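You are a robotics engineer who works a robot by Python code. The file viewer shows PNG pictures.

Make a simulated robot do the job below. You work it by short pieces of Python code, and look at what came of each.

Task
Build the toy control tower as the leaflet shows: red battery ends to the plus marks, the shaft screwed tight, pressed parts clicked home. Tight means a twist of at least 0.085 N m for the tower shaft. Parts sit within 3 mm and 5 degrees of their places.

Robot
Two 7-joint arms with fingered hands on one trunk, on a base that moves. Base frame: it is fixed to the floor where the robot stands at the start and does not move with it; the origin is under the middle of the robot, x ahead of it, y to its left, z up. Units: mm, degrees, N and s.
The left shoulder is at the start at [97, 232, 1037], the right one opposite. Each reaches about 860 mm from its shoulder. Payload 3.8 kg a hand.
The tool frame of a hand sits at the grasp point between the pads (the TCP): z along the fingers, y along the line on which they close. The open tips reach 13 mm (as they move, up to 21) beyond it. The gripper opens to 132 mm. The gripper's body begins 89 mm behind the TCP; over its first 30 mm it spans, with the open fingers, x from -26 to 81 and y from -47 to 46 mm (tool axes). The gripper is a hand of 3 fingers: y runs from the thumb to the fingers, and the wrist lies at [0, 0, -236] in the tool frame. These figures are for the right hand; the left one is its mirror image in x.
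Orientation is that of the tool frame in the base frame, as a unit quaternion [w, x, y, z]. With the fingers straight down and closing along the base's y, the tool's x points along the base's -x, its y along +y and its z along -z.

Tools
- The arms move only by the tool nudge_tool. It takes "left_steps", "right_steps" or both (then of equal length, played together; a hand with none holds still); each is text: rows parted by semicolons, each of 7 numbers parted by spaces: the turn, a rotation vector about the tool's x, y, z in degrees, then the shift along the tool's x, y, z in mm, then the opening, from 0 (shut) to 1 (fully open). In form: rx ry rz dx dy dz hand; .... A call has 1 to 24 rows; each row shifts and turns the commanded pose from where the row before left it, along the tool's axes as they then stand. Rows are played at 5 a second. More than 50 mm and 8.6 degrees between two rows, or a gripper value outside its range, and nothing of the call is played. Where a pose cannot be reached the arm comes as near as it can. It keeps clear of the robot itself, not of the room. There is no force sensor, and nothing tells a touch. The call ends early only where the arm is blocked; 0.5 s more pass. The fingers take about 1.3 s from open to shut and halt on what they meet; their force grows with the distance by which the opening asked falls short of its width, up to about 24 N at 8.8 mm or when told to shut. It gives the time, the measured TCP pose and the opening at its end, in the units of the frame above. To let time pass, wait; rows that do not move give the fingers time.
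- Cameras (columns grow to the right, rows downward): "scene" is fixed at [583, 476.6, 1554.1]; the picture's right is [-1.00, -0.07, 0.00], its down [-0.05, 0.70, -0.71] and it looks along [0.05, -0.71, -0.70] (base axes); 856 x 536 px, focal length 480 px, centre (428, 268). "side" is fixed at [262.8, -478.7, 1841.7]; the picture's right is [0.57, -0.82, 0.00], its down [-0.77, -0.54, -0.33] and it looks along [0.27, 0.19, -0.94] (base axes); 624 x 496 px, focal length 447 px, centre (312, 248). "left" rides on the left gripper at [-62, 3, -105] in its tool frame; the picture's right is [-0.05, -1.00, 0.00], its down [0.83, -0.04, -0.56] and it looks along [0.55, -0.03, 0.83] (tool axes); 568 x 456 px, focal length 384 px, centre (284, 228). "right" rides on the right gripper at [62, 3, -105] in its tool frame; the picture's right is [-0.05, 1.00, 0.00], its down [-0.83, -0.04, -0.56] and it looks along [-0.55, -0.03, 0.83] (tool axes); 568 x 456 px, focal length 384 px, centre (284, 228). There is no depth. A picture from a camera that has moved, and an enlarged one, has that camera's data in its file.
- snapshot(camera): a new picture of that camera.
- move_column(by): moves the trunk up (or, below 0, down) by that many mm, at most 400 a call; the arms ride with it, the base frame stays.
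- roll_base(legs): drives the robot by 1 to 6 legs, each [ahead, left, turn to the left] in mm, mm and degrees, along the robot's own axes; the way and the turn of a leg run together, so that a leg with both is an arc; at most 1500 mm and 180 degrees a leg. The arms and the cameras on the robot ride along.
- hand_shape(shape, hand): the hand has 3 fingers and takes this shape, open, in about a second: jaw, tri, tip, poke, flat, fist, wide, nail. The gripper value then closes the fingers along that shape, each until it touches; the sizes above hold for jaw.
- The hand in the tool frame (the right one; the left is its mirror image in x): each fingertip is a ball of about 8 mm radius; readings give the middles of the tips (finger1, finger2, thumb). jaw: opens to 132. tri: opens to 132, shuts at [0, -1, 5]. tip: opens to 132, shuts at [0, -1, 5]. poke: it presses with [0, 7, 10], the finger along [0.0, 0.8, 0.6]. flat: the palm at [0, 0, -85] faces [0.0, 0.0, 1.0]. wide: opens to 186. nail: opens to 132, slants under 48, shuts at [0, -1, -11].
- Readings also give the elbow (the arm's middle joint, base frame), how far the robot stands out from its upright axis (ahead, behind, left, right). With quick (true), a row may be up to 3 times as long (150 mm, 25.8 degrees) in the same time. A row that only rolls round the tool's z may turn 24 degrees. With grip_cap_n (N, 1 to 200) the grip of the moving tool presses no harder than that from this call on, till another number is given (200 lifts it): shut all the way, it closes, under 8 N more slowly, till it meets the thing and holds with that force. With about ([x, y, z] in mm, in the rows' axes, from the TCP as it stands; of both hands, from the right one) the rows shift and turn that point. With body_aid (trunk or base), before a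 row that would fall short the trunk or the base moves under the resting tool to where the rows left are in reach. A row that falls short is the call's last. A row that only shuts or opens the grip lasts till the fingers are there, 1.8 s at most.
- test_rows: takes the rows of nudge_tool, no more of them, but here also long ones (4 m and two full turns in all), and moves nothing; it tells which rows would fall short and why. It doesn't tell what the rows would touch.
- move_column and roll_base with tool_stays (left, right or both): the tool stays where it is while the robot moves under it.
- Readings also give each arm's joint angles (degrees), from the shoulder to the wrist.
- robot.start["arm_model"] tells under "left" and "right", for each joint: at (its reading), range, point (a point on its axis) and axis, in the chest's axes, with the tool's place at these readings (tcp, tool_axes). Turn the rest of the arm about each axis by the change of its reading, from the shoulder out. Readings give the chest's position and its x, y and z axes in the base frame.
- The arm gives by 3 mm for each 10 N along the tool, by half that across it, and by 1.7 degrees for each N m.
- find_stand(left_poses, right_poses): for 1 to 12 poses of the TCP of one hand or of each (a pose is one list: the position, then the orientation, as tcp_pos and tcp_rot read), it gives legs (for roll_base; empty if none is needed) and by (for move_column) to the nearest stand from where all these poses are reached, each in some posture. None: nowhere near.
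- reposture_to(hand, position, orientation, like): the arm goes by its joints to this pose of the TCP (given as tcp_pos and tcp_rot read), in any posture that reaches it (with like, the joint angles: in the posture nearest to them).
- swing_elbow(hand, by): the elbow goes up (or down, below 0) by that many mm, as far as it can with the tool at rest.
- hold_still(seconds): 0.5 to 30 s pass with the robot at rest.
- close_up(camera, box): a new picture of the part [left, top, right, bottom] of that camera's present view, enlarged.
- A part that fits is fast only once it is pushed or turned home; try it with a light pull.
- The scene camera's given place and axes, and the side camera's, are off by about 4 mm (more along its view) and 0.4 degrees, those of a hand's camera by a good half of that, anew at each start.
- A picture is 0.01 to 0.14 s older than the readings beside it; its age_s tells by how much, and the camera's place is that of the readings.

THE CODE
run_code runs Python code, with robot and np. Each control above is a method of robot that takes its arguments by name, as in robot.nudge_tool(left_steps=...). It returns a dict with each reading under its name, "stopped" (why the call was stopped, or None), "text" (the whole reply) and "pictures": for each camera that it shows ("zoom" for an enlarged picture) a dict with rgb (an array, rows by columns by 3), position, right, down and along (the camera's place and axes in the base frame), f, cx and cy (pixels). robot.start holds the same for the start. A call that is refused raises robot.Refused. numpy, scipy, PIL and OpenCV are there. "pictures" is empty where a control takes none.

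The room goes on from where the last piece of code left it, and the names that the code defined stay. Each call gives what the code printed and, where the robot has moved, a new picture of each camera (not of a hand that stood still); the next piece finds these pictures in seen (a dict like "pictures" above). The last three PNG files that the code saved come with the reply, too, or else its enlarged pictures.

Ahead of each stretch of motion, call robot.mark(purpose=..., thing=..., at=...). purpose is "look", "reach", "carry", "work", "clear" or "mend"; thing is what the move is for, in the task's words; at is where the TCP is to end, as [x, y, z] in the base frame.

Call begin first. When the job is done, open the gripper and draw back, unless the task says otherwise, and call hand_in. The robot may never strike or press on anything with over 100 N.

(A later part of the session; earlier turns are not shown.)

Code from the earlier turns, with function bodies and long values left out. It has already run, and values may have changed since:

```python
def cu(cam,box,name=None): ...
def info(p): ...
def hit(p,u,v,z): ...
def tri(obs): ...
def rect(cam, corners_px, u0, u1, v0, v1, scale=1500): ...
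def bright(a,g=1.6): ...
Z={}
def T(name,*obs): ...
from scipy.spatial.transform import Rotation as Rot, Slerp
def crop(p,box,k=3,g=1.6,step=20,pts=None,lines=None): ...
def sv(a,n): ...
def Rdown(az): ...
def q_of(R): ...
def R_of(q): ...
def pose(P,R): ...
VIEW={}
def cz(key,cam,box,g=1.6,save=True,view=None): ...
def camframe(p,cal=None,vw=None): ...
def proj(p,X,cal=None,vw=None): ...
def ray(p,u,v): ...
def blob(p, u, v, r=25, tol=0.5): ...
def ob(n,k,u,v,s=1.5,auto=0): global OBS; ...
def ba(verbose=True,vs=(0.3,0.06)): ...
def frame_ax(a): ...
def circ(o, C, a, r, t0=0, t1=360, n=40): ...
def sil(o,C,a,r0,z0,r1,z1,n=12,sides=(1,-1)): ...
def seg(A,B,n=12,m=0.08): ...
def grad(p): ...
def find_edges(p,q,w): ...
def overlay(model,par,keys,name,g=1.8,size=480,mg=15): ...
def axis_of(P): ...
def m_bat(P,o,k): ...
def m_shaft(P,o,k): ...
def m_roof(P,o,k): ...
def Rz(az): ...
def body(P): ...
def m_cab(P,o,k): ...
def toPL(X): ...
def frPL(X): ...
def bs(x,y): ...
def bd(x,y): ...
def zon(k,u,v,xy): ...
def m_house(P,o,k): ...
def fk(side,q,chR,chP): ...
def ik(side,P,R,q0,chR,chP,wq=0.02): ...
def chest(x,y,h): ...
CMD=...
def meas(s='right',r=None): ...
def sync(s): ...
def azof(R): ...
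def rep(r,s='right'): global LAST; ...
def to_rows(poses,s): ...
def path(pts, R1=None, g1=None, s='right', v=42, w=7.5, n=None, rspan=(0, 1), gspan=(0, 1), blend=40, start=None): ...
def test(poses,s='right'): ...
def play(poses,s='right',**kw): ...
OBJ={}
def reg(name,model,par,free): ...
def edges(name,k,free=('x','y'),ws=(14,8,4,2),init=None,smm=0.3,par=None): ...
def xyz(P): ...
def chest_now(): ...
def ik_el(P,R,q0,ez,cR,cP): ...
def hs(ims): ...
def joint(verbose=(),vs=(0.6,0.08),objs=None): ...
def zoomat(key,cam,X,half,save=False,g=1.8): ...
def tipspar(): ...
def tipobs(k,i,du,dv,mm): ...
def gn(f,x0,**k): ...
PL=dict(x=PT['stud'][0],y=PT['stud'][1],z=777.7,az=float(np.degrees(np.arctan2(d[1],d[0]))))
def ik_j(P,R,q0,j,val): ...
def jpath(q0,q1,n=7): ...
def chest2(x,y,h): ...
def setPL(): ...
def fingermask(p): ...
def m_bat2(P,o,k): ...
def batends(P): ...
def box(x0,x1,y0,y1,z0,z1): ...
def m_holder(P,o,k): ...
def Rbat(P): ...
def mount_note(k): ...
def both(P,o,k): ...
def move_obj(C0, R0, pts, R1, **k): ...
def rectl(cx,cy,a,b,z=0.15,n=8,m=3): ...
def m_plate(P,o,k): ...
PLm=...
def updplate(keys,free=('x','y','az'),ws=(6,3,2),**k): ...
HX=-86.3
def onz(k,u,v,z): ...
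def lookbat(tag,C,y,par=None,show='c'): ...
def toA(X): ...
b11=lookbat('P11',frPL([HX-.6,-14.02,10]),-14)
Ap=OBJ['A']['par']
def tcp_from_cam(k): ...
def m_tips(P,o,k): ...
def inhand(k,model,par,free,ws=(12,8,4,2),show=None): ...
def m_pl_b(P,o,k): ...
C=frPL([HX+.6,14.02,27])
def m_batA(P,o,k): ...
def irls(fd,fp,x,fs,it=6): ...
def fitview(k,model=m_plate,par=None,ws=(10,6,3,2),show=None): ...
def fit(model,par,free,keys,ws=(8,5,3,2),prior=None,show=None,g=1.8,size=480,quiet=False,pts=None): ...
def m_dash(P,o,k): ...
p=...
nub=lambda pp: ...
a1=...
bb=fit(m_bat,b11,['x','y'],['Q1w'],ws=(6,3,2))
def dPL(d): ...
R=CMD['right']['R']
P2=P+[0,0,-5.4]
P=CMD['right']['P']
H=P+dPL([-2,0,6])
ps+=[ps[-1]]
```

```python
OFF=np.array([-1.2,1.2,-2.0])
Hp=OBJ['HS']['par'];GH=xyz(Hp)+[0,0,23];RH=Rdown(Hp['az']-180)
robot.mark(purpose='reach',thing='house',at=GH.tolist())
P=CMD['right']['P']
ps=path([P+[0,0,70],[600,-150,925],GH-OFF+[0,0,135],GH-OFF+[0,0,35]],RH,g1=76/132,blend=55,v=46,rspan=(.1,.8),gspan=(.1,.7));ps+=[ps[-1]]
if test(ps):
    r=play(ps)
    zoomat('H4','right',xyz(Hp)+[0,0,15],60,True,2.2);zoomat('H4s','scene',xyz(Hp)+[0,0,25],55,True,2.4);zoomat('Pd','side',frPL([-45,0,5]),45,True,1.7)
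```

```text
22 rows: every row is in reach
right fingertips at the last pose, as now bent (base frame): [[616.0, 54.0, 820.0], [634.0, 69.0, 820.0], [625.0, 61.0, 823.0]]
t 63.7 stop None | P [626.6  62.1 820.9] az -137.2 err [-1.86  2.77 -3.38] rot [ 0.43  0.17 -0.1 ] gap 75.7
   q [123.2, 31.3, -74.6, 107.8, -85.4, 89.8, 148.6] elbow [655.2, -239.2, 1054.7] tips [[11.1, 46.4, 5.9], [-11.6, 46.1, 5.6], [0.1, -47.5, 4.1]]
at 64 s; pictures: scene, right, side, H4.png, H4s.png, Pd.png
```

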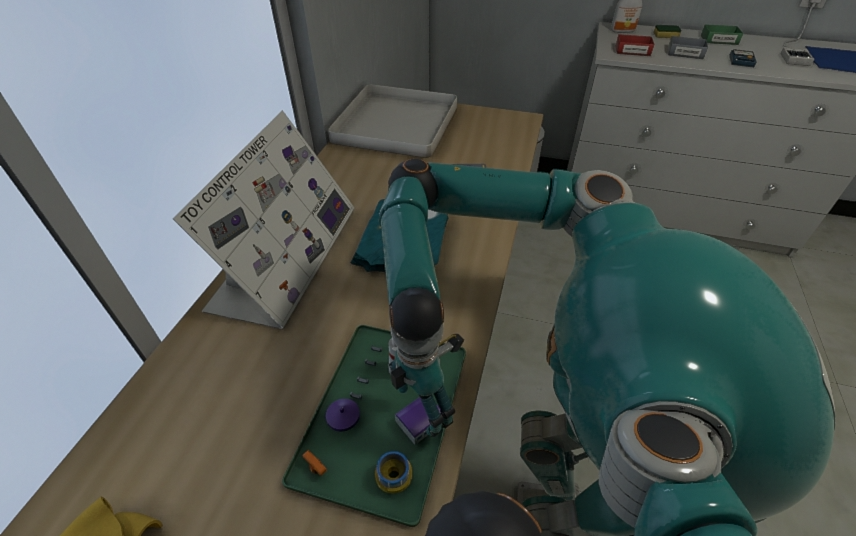

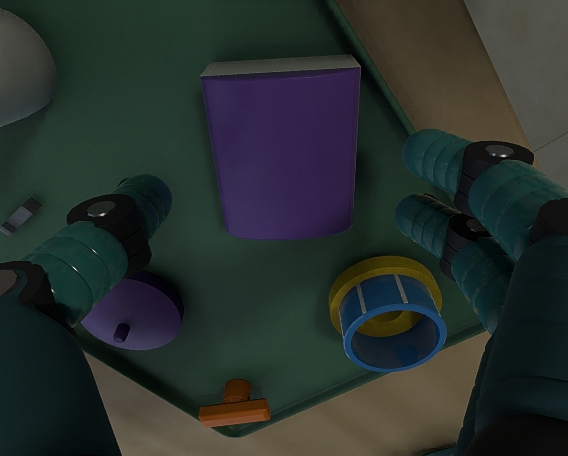

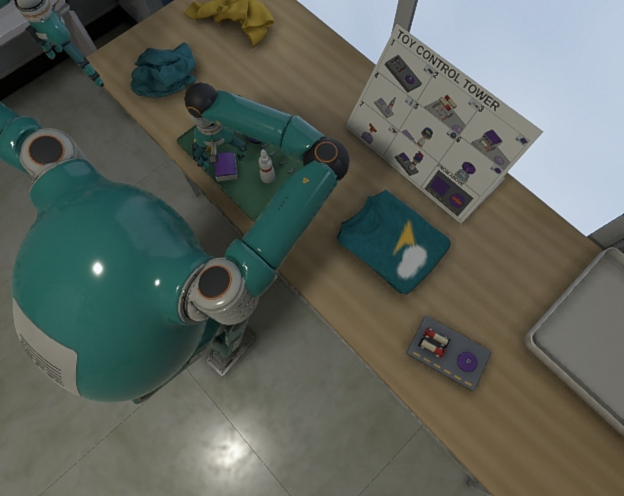

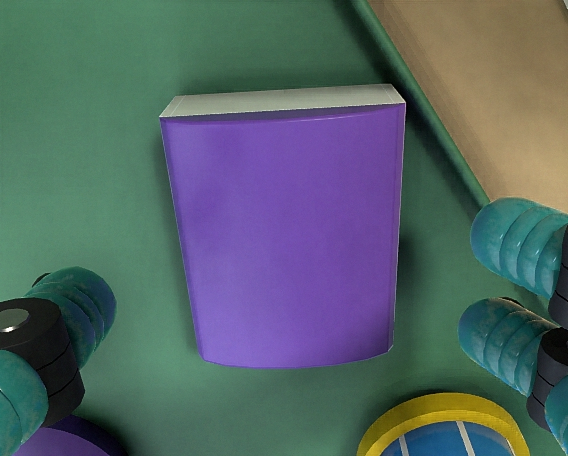

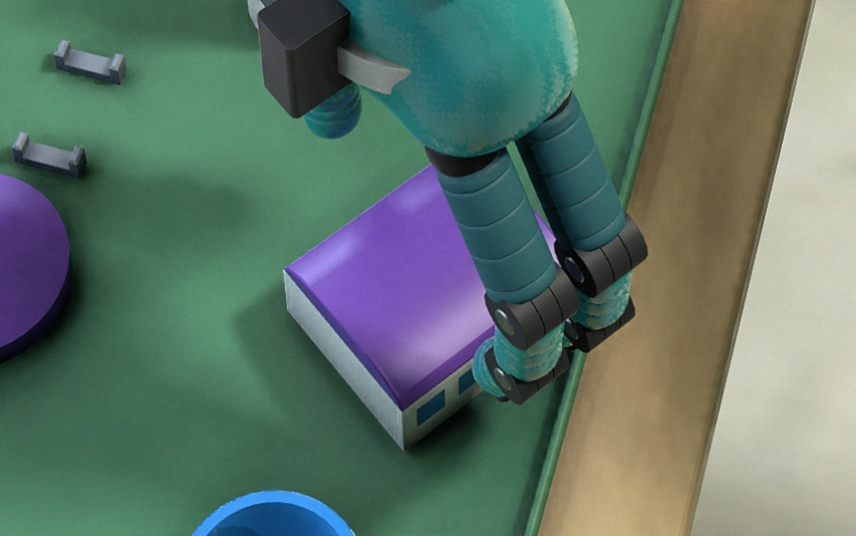

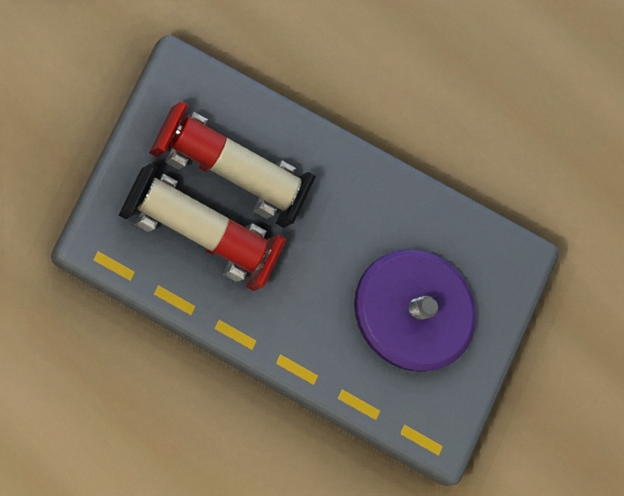

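```python
def m_house2(P,o,k):
    C,R=body(P);l,w,h=P['l'],P['w'],P['h'];oo=(o-C)@R;ls=[]
    sx,sy=P.get('s_'+k,(np.sign(oo[0])*(abs(oo[0])>l+5),np.sign(oo[1])*(abs(oo[1])>w+15)))
    for s in(1,-1): ls.append(seg([-l,s*w,h],[l,s*w,h],16))
    if sx:
        ls+=[seg([sx*l,-w,0],[sx*l,w,0],16),seg([sx*l,-w,h],[sx*l,w,h],16)]+[seg([sx*l,s*w,0],[sx*l,s*w,h],8,.15) for s in(1,-1)]
        u=np.linspace(-.85,.85,14);ls.append(np.stack([u*0-sx*l,u*w,h+P['e']+P['ha']*(1-u*u)],1))
    if sy: ls+=[seg([-l,sy*w,0],[l,sy*w,0])]
    return [C+x@R.T for x in ls]
Hp=dict(Hp,e=2,ha=5)
zoomat('H4c','right',xyz(OBJ['CB']['par'])+[0,0,25],42);zoomat('H4r','right',xyz(OBJ['RF']['par'])+[0,0,10],45);zoomat('RD4','right',[789,156,785],35)
for k in('H4','H4c','H4r'): fingermask(Z[k]) if k!='H4c' else None
edges('CB','H4c');edges('HS','H4');joint(objs=['HS','CB']);Hp=dict(OBJ['HS']['par'],e=2,ha=5)
Hp=fit(m_house2,Hp,['e','ha'],['H4'],ws=(10,5,3),show='a',g=2.3)
print(mount_note('H4'));Pt=tcp_from_cam('H4');print(Pt,Pt-CMD['right']['P'],meas()[1].T@(xyz(Hp)-Pt))
pd_=fit(m_dash,PLm,['x','y','az'],['Pd'],ws=(4,2));pd0=fit(m_dash,PLm,['x','y','az'],['base_sd'],ws=(4,2))
for b,nm in((dict(b11),'B'),(dict(b11,az=PL['az']+180,**dict(zip('xyz',frPL([HX+.6,14,10.1])))),'A')):
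    bb=fit(m_bat,b,['x','y','az'],['Pd'],ws=(4,2),quiet=True);print(nm,toPL(xyz(bb)),bb['az'])
```

```text
CB H4c shift {'x': 0.06, 'y': 1.37} edges 138 / 205
HS H4 shift {'x': 0.6, 'y': 0.56} edges 24 / 24
bad sets (mm): {}
cost 54.3
scene [-0.86 -2.55  3.58  0.18 -0.06 -0.  ] [1.07 1.14 0.9  0.06 0.06 0.06]
side [-1.2   0.08 -4.15 -0.12  0.02 -0.04] [1.27 1.4  1.12 0.07 0.06 0.06]
right [-0.01  1.81 -1.67 -0.11 -0.12  0.02] [0.35 0.42 0.66 0.06 0.06 0.07]
views [[-0.5, 0.0, 0.0], [0.4, 0.5, 0.2], [-0.0, 0.0, 0.1], [-1.3, -0.2, -0.7], [0.2, 0.0, -0.4], [0.4, 0.4, 0.2], [-0.8, -0.5, 0.1], [-0.6, -0.4, -0.2]]
  res lf2 lf_sc [2.99 0.84]
CB {'x': 661.26, 'y': 158.99, 'z': 762.83} sd [0.41 0.37 0.68]
HS {'x': 627.25, 'y': 60.68, 'z': 764.34, 'az': 42.9, 'l': 32.63, 'w': 27.86, 'h': 24.13} sd [0.36 0.34 0.69]
{'e': 1.23, 'ha': 7.48} sd [0.92 1.85] med 0.28 n 54
[  61.91    3.07 -104.36]
[626.67  60.97 820.81] [-1.79  1.64 -3.47] [-0.06 -1.03 56.46]
{'x': 545.76, 'y': -720.49, 'az': -85.24} sd [0.05 0.08 0.05] med 0.04 n 131
{'x': 545.24, 'y': -720.16, 'az': -85.2} sd [0.05 0.07 0.05] med 0.03 n 132
B [-87.02 -13.78  10.1 ] -85.15082528635341
A [-85.82  14.38  10.1 ] 94.47571922246009
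at 64 s; pictures: a.png
```

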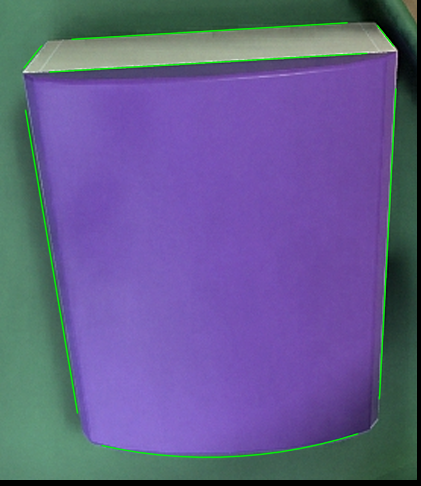

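```python
P=CMD['right']['P']+[0,0,-33.3];R=CMD['right']['R']
ps=path([P],g1=68/132,n=5);ps+=[(P,R,0.0),(P,R,0.0),(P,R,0.0)]
r=play(ps,grip_cap_n=15)
zoomat('H5','right',xyz(Hp)+[0,0,15],55,True,2.2);zoomat('H5s','scene',xyz(Hp)+[0,0,15],45,False,2.4)
p=fit(m_plate,PLm,['x','y','z','az'],['Pd','Q2s'],ws=(4,2));PLm.update(p);PL.update({f:PLm[f] for f in('x','y','z','az')})
Hp=fit(m_house2,Hp,['x','y','z','l','w','h','e','ha'],['H4','house_sc','t2_sd','HS2','H3'],ws=(3,2),show='a',g=2.3,size=330)
```

```text
t 66.4 stop None | P [626.7  61.1 790.5] az -137.2 err [-1.76  1.77 -0.48] rot [ 0.15 -0.06 -0.1 ] gap 50.2
   q [120.4, 30.7, -77.0, 108.1, -89.0, 87.7, 148.8] elbow [656.2, -238.7, 1035.5] tips [[12.0, 32.5, 4.7], [-12.3, 33.3, 4.1], [-0.3, -34.3, 3.8]]
{'x': 545.76, 'y': -720.5, 'z': 777.8, 'az': -85.23} sd [0.04 0.07 0.09 0.04] med 0.09 n 320
{'x': 627.25, 'y': 60.68, 'z': 764.32, 'l': 32.6, 'w': 27.84, 'h': 24.03, 'e': 2.36, 'ha': 6.47} sd [0.02 0.02 0.08 0.03 0.02 0.08 0.32 0.37] med 0.21 n 386
at 66 s; pictures: scene, right, side, H5.png, a.png
```

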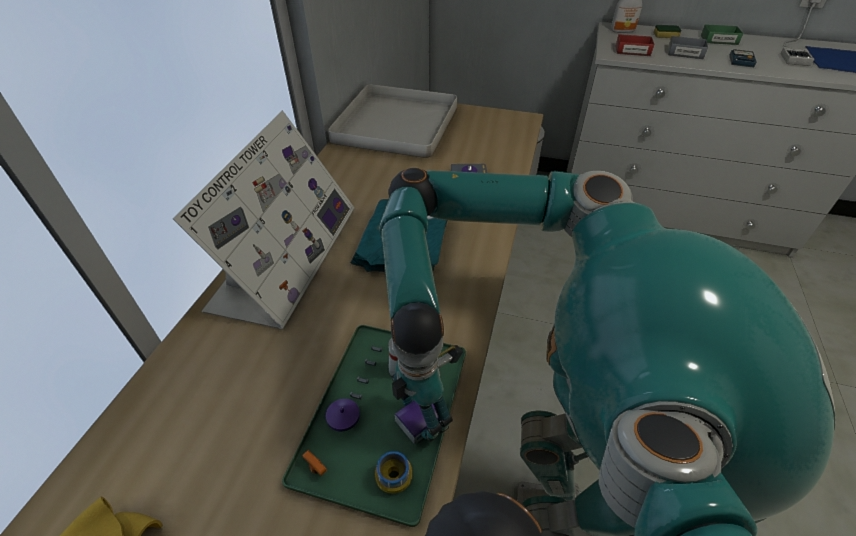

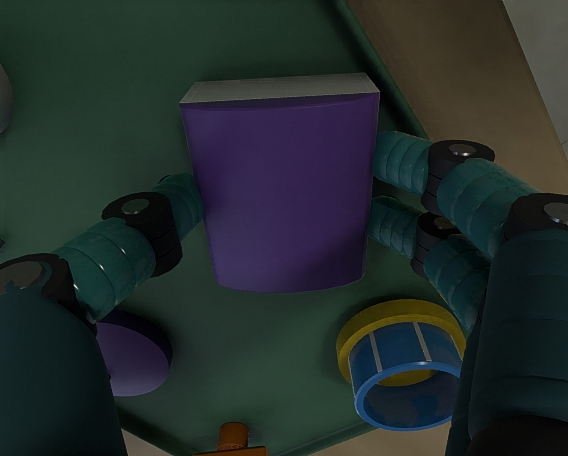

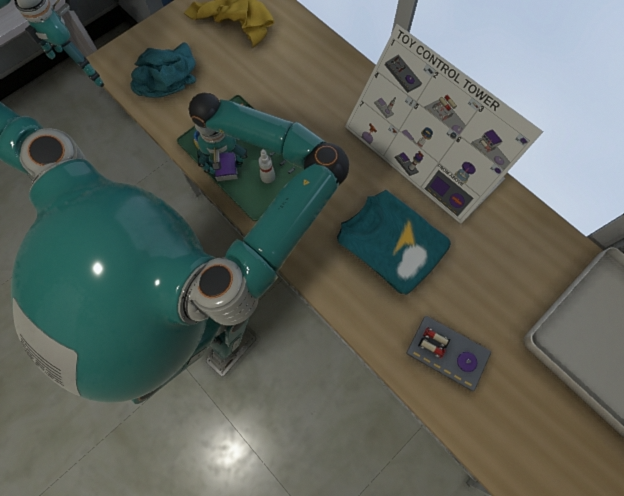

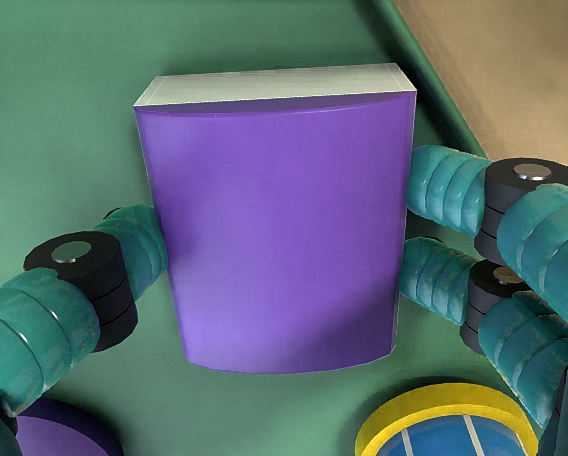

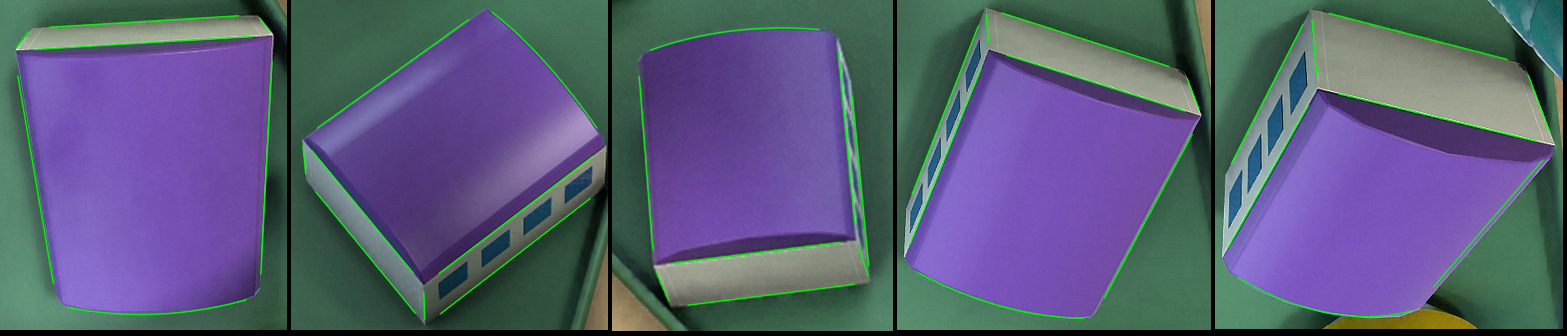

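```python
zoomat('H5c','right',xyz(OBJ['CB']['par'])+[0,0,25],42);zoomat('H5d','side',xyz(Hp)+[0,0,15],45)
fitview('H5c',m_cab,OBJ['CB']['par'])
Pt=tcp_from_cam('H5');print(Pt,Pt-CMD['right']['P'])
for k in('H5','H5s','H5d'): fingermask(Z[k])
h5=fit(m_house2,Hp,['x','y','z','az','tx','ty'] if Hp.update(tx=0,ty=0) is None else [],['H5','H5s','H5d'],ws=(8,5,3,2))
print(meas()[1].T@(xyz(h5)-Pt))
tp=dict(tipspar(),x=Pt[0],y=Pt[1],z=Pt[2])
sv(overlay(lambda P,o,k:m_tips(tp,o,k)+m_house2(h5,o,k),{},['H5','H5s','H5d'],None,g=2.4,size=450),'a')
```

```text
view H5c [-0.16  1.11  0.96  0.   -0.05 -0.01] med 0.29 n 102
[627.81  59.63 789.71] [-0.65  0.3  -1.27]
{'x': 627.71, 'y': 60.24, 'z': 764.84, 'az': 42.95, 'tx': 0.21, 'ty': -0.18} sd [0.07 0.08 0.11 0.09 0.22 0.22] med 0.2 n 129
[-0.27  0.49 24.87]
at 66 s; pictures: a.png
```

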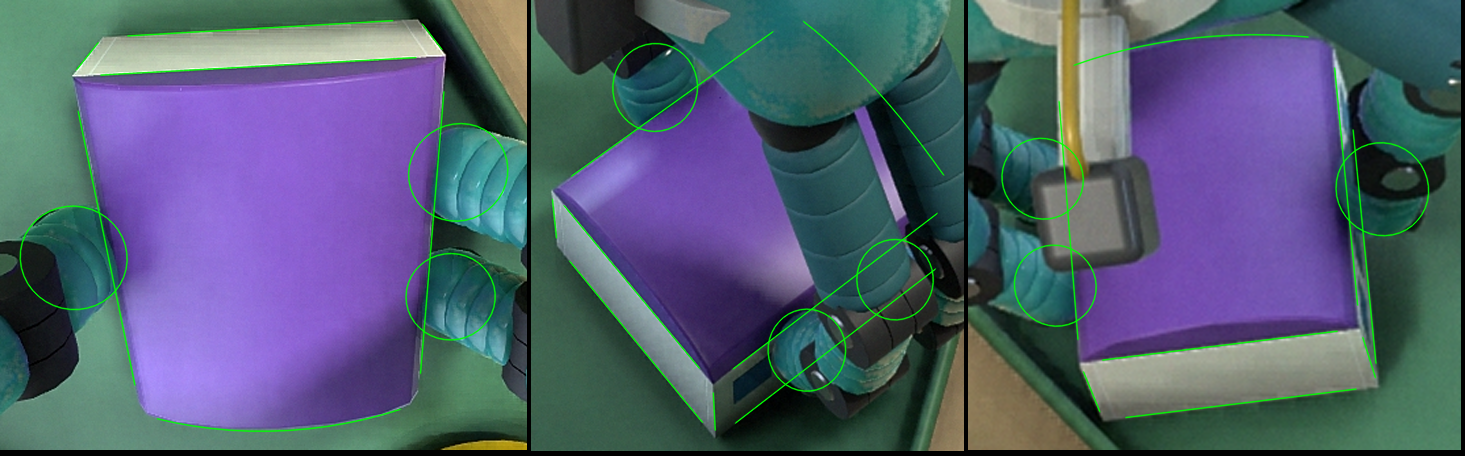

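```python
OFFP=np.array([-1.3,0.9,-2.1])
Rp=Rdown(PL['az']-0.1);th=np.array([-0.3,0.5,24.8])
Pg=frPL([HX,0,25])-Rp@th-OFFP
robot.mark(purpose='carry',thing='house',at=(frPL([HX,0,0])-Rp@th).tolist())
P=CMD['right']['P']
ps=path([P+[-8,0,140],[595,-130,930],Pg+[3,30,45],Pg],Rp,blend=55,v=46,rspan=(.25,.88));ps+=[ps[-1]]
def lookhouse(tag,C,par):
    zoomat(tag+'w','right',C,200);zoomat(tag,'right',C+[0,0,15],52);zoomat(tag+'s','scene',C+[0,0,5],30);zoomat(tag+'d','side',C,40)
    zoomat(tag+'k','right',frPL([-40,-20,0]),50)
    for k in(tag,tag+'w',tag+'s',tag+'d',tag+'k'): fingermask(Z[k])
    p=fit(m_dash,PLm,['x','y','az'],[tag+'s'],ws=(6,3,2),quiet=True);print('plate',{f:round(p[f]-PLm[f],2) for f in('x','y','az')})
    return p
if test(ps):
    r=play(ps,grip_cap_n=10)
    p=lookhouse('H6',frPL([HX,0,25]),None)
    sv(hs([bright(Z['H6s']['rgb'][100:,200:700],2.4),bright(Z['H6']['rgb'],2.4),bright(Z['H6k']['rgb'],2.4)]),'a')
```

```text
22 rows: every row is in reach
right fingertips at the last pose, as now bent (base frame): [[508.0, -650.0, 823.0], [506.0, -626.0, 823.0], [573.0, -633.0, 824.0]]
t 71.2 stop None | P [ 539.2 -635.9  826.9] az -85.4 err [-1.21 -0.24 -2.8 ] rot [ 0.32  0.18 -0.05] gap 50.9
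   q [97.0, 131.5, -88.6, 97.0, -67.2, 72.8, -21.5] elbow [271.9, -525.8, 1142.5] tips [[12.0, 32.5, 4.7], [-12.3, 33.3, 4.1], [-0.3, -34.3, 3.8]]
plate {'x': 0.09, 'y': 0.04, 'az': 0.03}
at 71 s; pictures: scene, right, side, a.png
```

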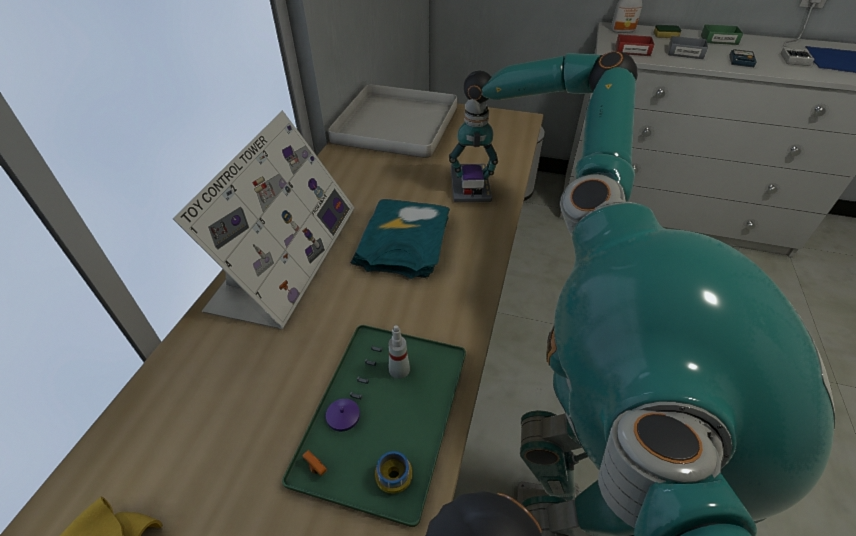

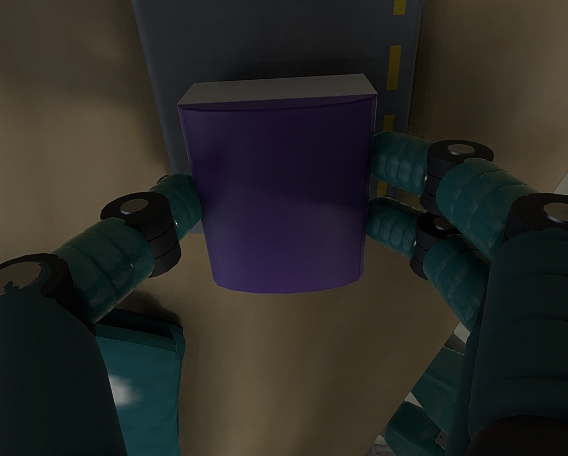

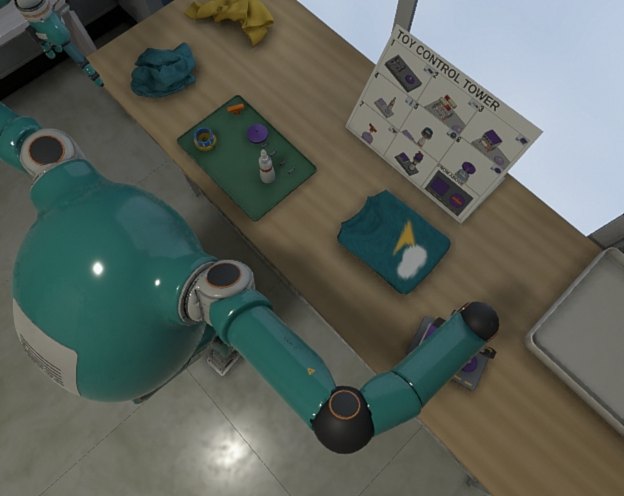

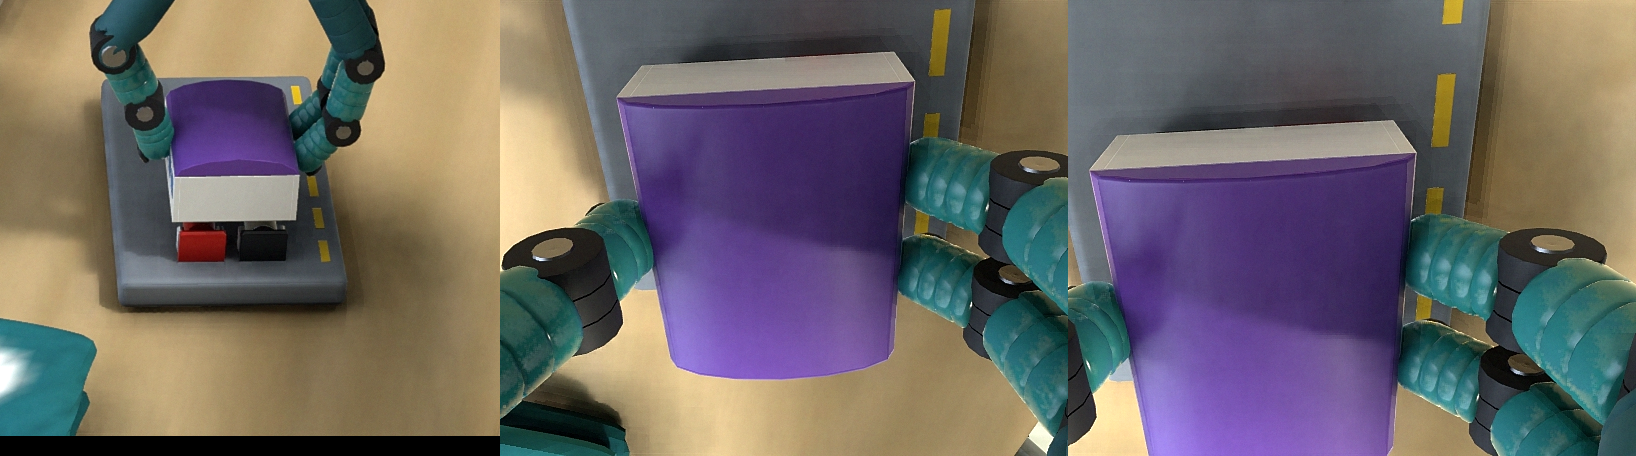

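```python
def m_dash2(P,o,k):
    C,R=body(P);return m_dash(P,o,k)+[C+seg([-125,s*P['W'+str(s)],-1.5],[35,s*P['W'+str(s)],-1.5],30)@R.T for s in(1,-1)]
PLm.update({'W1':52,'W-1':52})
fitview('P11w');q=fit(m_dash2,PLm,['W1','W-1'],['P11w'],ws=(8,4,2));PLm.update(q)
def fithouse(tag,h0,extra=()):
    fitview(tag+'k',m_dash2)
    h=fit(m_house2,h0,['x','y','z','az','tx','ty'],[tag,tag+'s',*extra],ws=(10,6,3,2),show='a',g=2.2)
    print('house in plate frame',toPL(xyz(h)),'az',round(h['az']-PL['az'],2),'tilt',round(h['tx'],2),round(h['ty'],2))
    Pt=tcp_from_cam(tag);print('tcp-cmd',Pt-CMD['right']['P'],'in tool',meas()[1].T@(xyz(h)-Pt));return h
C=frPL([HX,0,25]);h6=fithouse('H6',dict(h5,x=C[0],y=C[1],z=C[2],az=PL['az'],tx=0,ty=0))
def m_walls(P,o,k):
    C,R=body(P);ls=[]
    for sy in(1,-1):
        y0,y1=sy*14.02-P['ww'],sy*14.02+P['ww'];x=P['wx']
        ls+=[seg([x,y0,0],[x,y1,0]),seg([x,y0,0],[x,y0,14],8,.15),seg([x,y1,0],[x,y1,14],8,.15)]
    return [C+l@R.T for l in ls]
w=fit(m_walls,dict(PLm,ww=10.5,wx=HX-29.3),['x','ww','wx'],['H6s'],ws=(4,2),show='b');print(w['x']-PLm['x'])
```

```text
view P11w [ 1.55  0.57 -1.01 -0.    0.05  0.03] med 0.15 n 114
{'W1': 51.26, 'W-1': 51.65} sd [0.07 0.07] med 0.09 n 97
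view H6k [ 1.32 -0.2  -0.04  0.01  0.05  0.02] med 0.21 n 53
{'x': 539.6, 'y': -636.04, 'z': 801.64, 'az': -85.19, 'tx': 0.6, 'ty': 0.24} sd [0.09 0.07 0.09 0.11 0.31 0.13] med 0.28 n 123
house in plate frame [-84.68   0.88  23.84] az 0.03 tilt 0.6 0.24
tcp-cmd [-1.14 -1.21 -1.89] in tool [-0.65 -0.46 26.17]
{'x': 545.75, 'ww': 10.61, 'wx': -115.39} sd [0.1  0.1  0.17] med 0.08 n 49
-0.016416966722090365
at 71 s; pictures: a.png, b.png
```

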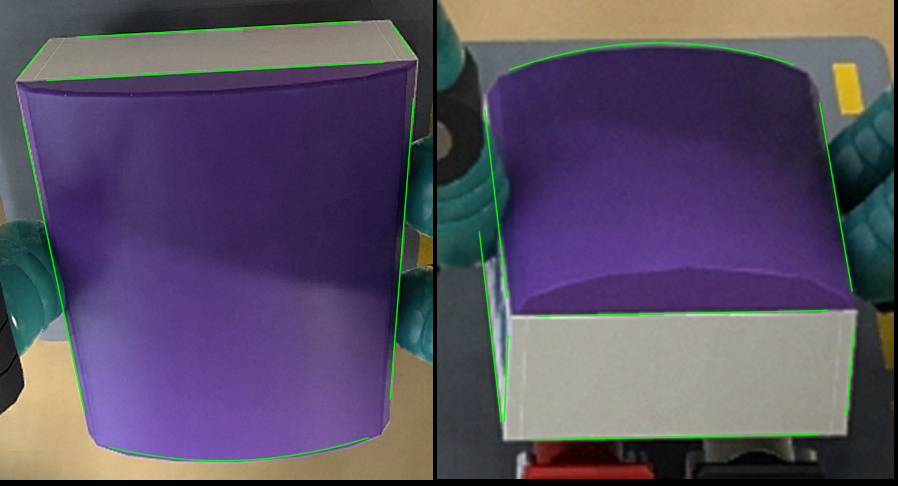

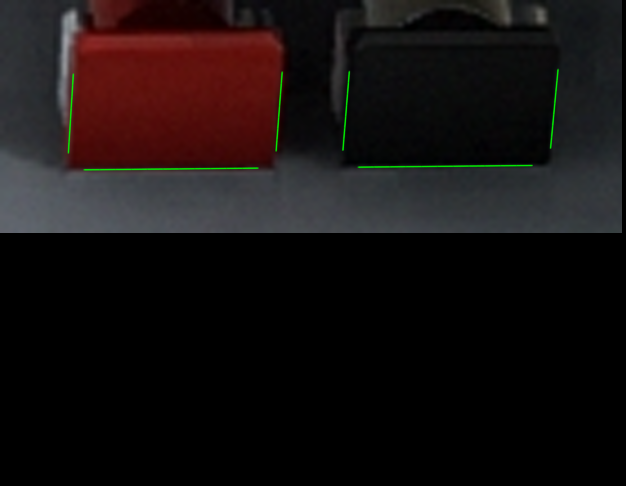

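```python
R=Rot.from_rotvec(np.radians([0.24*.7,-0.6*.7,0])).as_matrix()@CMD['right']['R']
C0=xyz(h6);R0=body(h6)[1];R1=R@CMD['right']['R'].T@R0
ps=move_obj(C0,R0,[frPL([HX,0,20]),frPL([HX,0,10])],R1,n=7,rspan=(0,.3),blend=2);ps+=[ps[-1]]
r=play(ps)
C=frPL([HX,0,10]);p=lookhouse('H7',C,None);h7=fithouse('H7',dict(h6,x=C[0],y=C[1],z=C[2],tx=0,ty=0))
```

```text
t 72.8 stop None | P [ 537.7 -633.1  813.9] az -85.4 err [-1.49  1.1  -1.97] rot [ 0.09  0.02 -0.05] gap 50.9
   q [96.4, 131.6, -90.5, 98.3, -67.2, 69.6, -21.3] elbow [270.9, -530.8, 1143.8] tips [[12.0, 32.5, 4.7], [-12.3, 33.3, 4.1], [-0.3, -34.3, 3.8]]
plate {'x': 0.06, 'y': -0.11, 'az': 0.02}
view H7k [ 0.94 -0.14  0.13  0.01  0.03  0.02] med 0.17 n 47
{'x': 537.91, 'y': -633.9, 'z': 788.43, 'az': -85.3, 'tx': -0.25, 'ty': 0.33} sd [0.08 0.06 0.08 0.1  0.27 0.13] med 0.36 n 134
house in plate frame [-86.95  -0.62  10.62] az -0.07 tilt -0.25 0.33
tcp-cmd [-1.6  -0.52 -1.85] in tool [-0.68 -0.2  25.6 ]
at 73 s; pictures: scene, right, side, a.png
```

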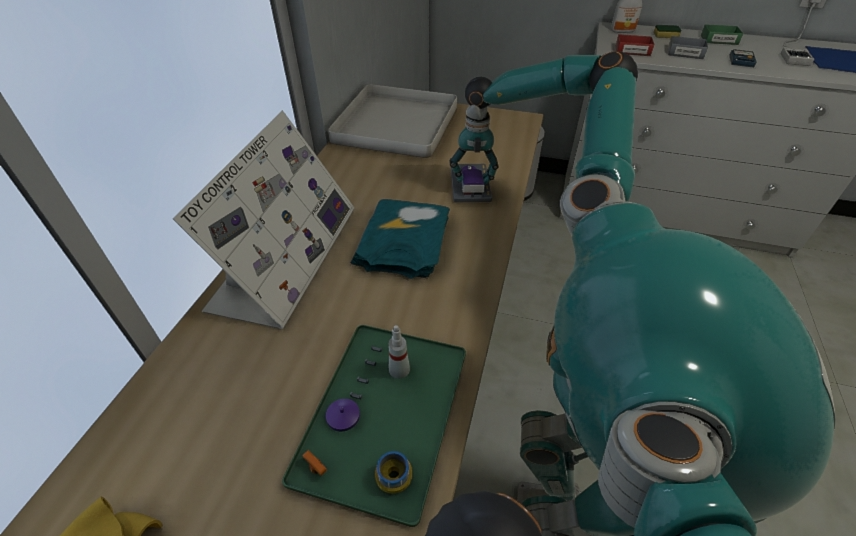

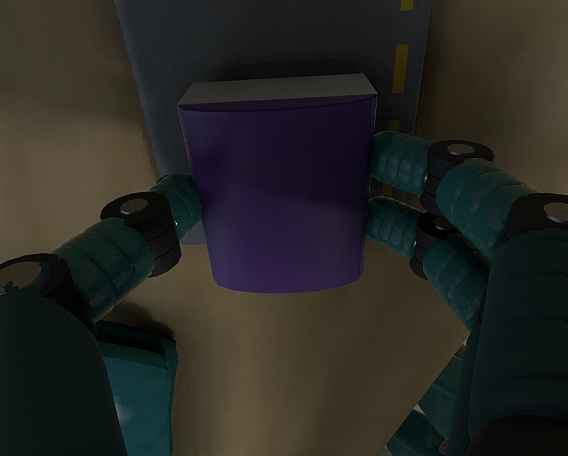

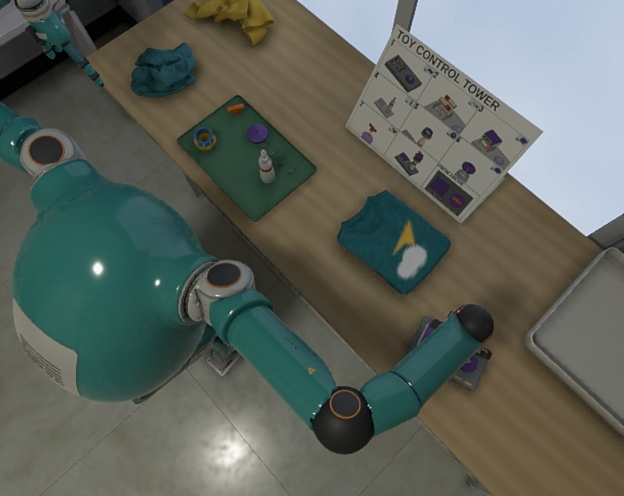

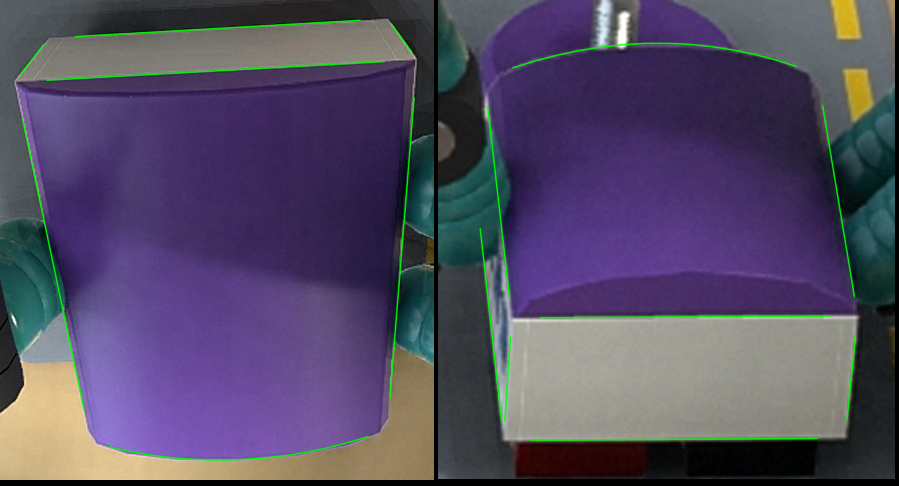

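```python
robot.mark(purpose='work',thing='house, press home',at=frPL([HX,0,25]).tolist())
P=CMD['right']['P']+dPL([0.5,0.45,0]);R=CMD['right']['R']
ps=path([P+[0,0,-4],P+[0,0,-18]],n=8,blend=2);ps+=[ps[-1]]
r=play(ps,grip_cap_n=20)
C=frPL([HX,0,0]);p=lookhouse('H8',C,None);h8=fithouse('H8',dict(h6,x=C[0],y=C[1],z=C[2],tx=0,ty=0))
```

```text
t 74.7 stop None | P [ 538.9 -633.5  802.7] az -85.5 err [-0.78  1.16  4.83] rot [-0.15  0.1  -0.14] gap 49.9
   q [95.6, 130.5, -91.7, 98.0, -67.2, 67.5, -21.2] elbow [279.2, -528.8, 1140.8] tips [[12.0, 32.5, 4.7], [-12.3, 33.3, 4.1], [0.0, -32.9, 4.6]]
plate {'x': 0.04, 'y': 0.08, 'az': 0.03}
view H8k [ 1.17  0.4  -0.18 -0.01  0.04  0.02] med 0.18 n 42
{'x': 538.61, 'y': -634.56, 'z': 778.23, 'az': -85.28, 'tx': -0.4, 'ty': 0.16} sd [0.08 0.06 0.08 0.1  0.25 0.13] med 0.19 n 135
house in plate frame [-86.24   0.02   0.42] az -0.05 tilt -0.4 0.16
tcp-cmd [-0.78 -0.63  4.53] in tool [-0.76  0.38 24.18]
at 75 s; pictures: scene, right, side, a.png
```

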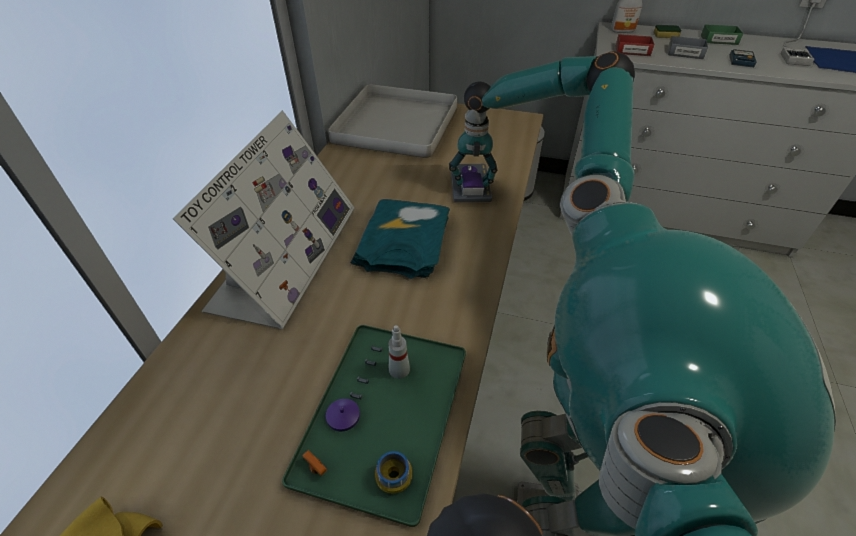

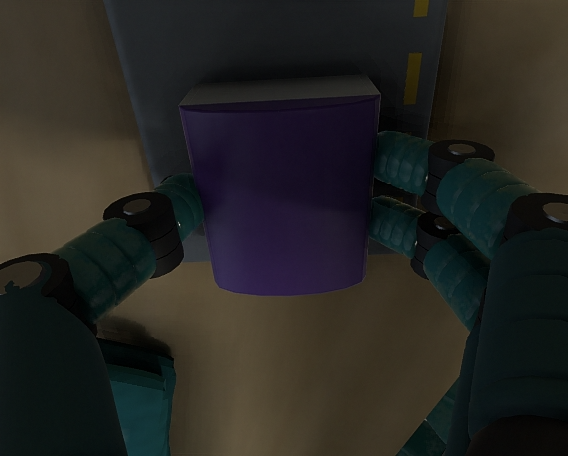

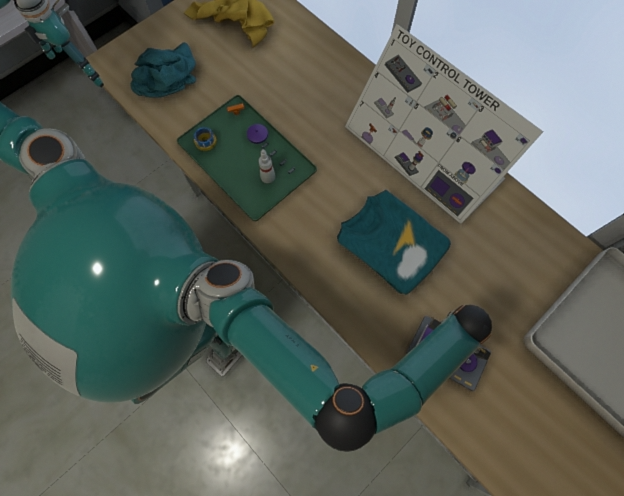

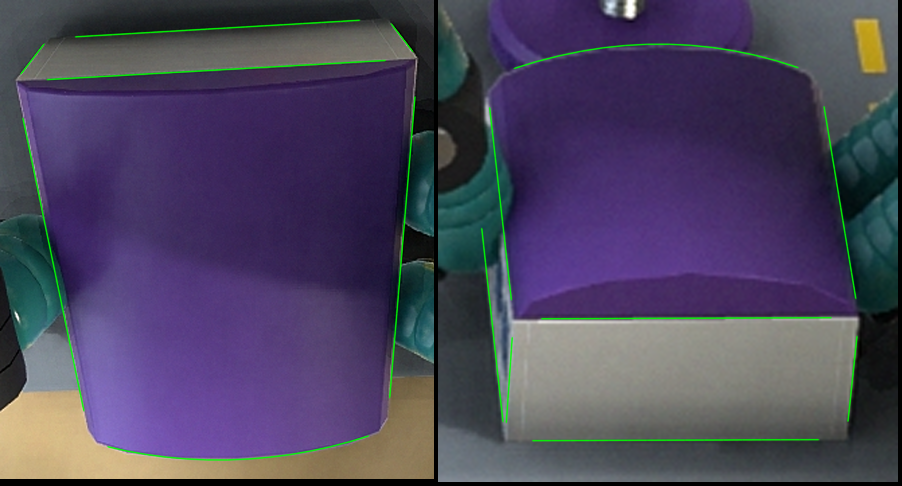

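```python
robot.mark(purpose='work',thing='house, light pull to check the fit',at=frPL([HX,0,28]).tolist())
P=CMD['right']['P']
ps=path([P+[0,0,10.5]],n=5);ps+=[ps[-1]]
r=play(ps,grip_cap_n=8)
C=frPL([HX,0,2]);p=lookhouse('H9',C,None)
sv(hs([crop(Z[k],[270,150,600,430],2.2,2.4,20) for k in('H8s','H9s')]),'b')
print([(Z[k]['cx'],Z[k]['cy'],Z[k]['f']) for k in('H8s','H9s')])
h9=fit(m_house2,h8,['z','tx','ty'],['H9s'],ws=(8,4,2));print(toPL(xyz(h9)))
```

```text
t 76.3 stop None | P [ 539.3 -634.   804.2] az -85.4 err [-0.38  0.66 -4.17] rot [ 0.    0.26 -0.05] gap 50.4
   q [95.5, 130.8, -91.2, 98.1, -67.0, 68.1, -21.4] elbow [277.9, -528.4, 1142.8] tips [[11.7, 34.1, 4.9], [-12.0, 33.9, 5.1], [-0.2, -34.1, 4.7]]
plate {'x': 0.05, 'y': -0.32, 'az': 0.02}
[(167.6, 755.9, 2874.4), (168.9, 756.4, 2859.8)]
{'z': 778.12, 'tx': -0.27, 'ty': -0.39} sd [0.18 0.29 0.26] med 0.31 n 65
[-86.24   0.02   0.32]
at 76 s; pictures: scene, side, b.png
```

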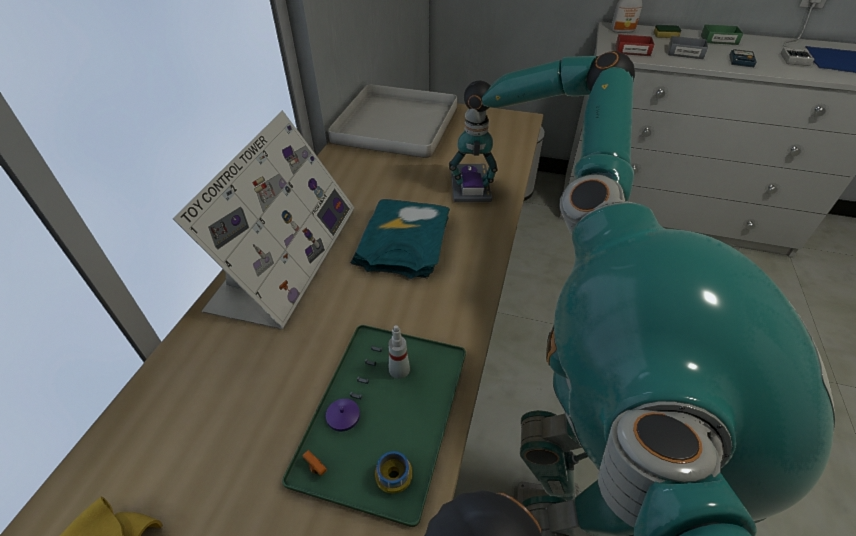

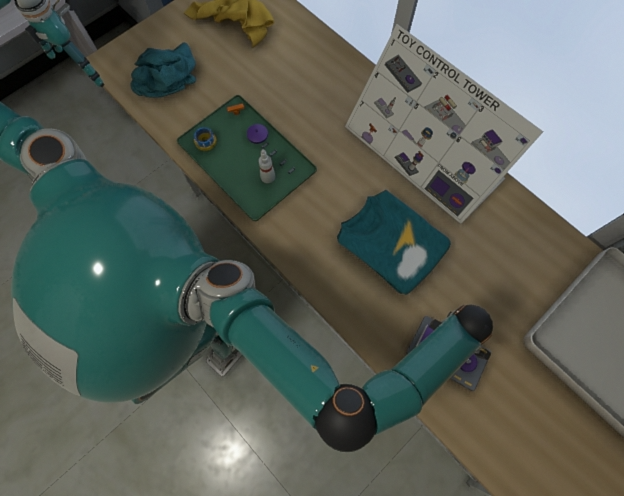

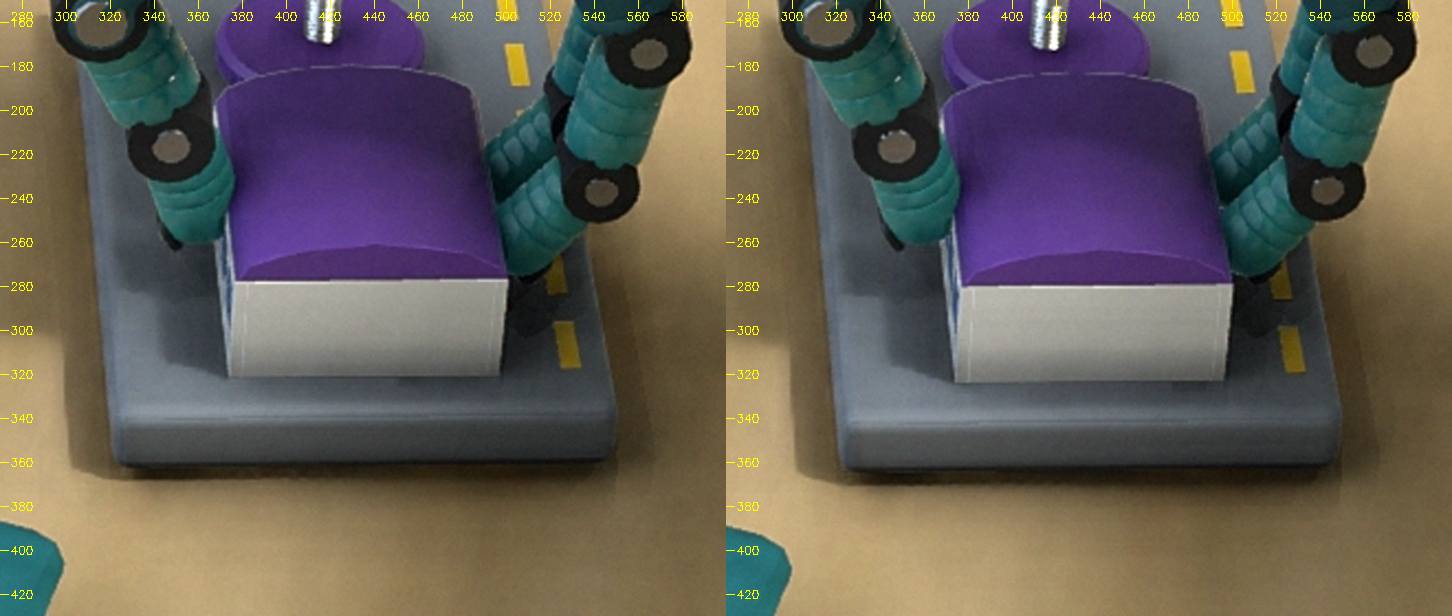

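```python
Sp=OBJ['SH']['par'];RS=Rdown(30);GS=xyz(Sp)+[0,0,76.5]-RS@[0,1,0]
robot.mark(purpose='clear',thing='house',at=frPL([HX,0,70]).tolist())
P=CMD['right']['P'];R=CMD['right']['R']
r=play([(P+[0,0,-2.5],R,0.0),(P+[0,0,-2.5],R,70/132)])
robot.mark(purpose='reach',thing='tower shaft',at=GS.tolist())
OFFT=np.array([-1.3,1.2,-2.4]);P=CMD['right']['P']
ps=path([P+[0,0,70],[660,-110,935],GS-OFFT+[0,0,85],GS-OFFT+[0,0,28]],RS,g1=48/132,blend=50,v=46,rspan=(.1,.85),gspan=(.2,.7));ps+=[ps[-1]]
if test(ps):
    r=play(ps)
    zoomat('S4','right',xyz(Sp)+[0,0,70],75,True,2.2);zoomat('S4s','scene',xyz(Sp)+[0,0,70],70,True,2.4);zoomat('Pd2','side',frPL([-45,0,5]),45,True,1.7)
```

```text
t 77.5 stop None | P [ 539.7 -635.1  803.9] az -85.4 err [ 0.02 -0.44 -1.97] rot [ 0.01 -0.06 -0.05] gap 69.4
   q [95.4, 130.8, -91.4, 98.1, -66.9, 67.7, -21.5] elbow [277.9, -528.4, 1142.8] tips [[11.7, 43.0, 5.3], [-11.5, 41.4, 5.1], [0.0, -43.9, 4.0]]
24 rows: every row is in reach
right fingertips at the last pose, as now bent (base frame): [[707.0, -76.0, 865.0], [685.0, -87.0, 865.0], [653.0, -7.0, 866.0]]
t 82.7 stop None | P [674.9 -45.4 869.1] az 30.0 err [-1.18  0.12 -2.58] rot [-0.08 -0.14  0.02] gap 48.3
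   q [119.4, 49.1, -65.2, 112.2, -81.2, 98.0, -31.2] elbow [637.4, -338.4, 1062.4] tips [[12.0, 32.2, 4.6], [-12.4, 32.1, 5.4], [-0.3, -32.5, 4.3]]
at 83 s; pictures: scene, right, side, S4.png, S4s.png, Pd2.png
```

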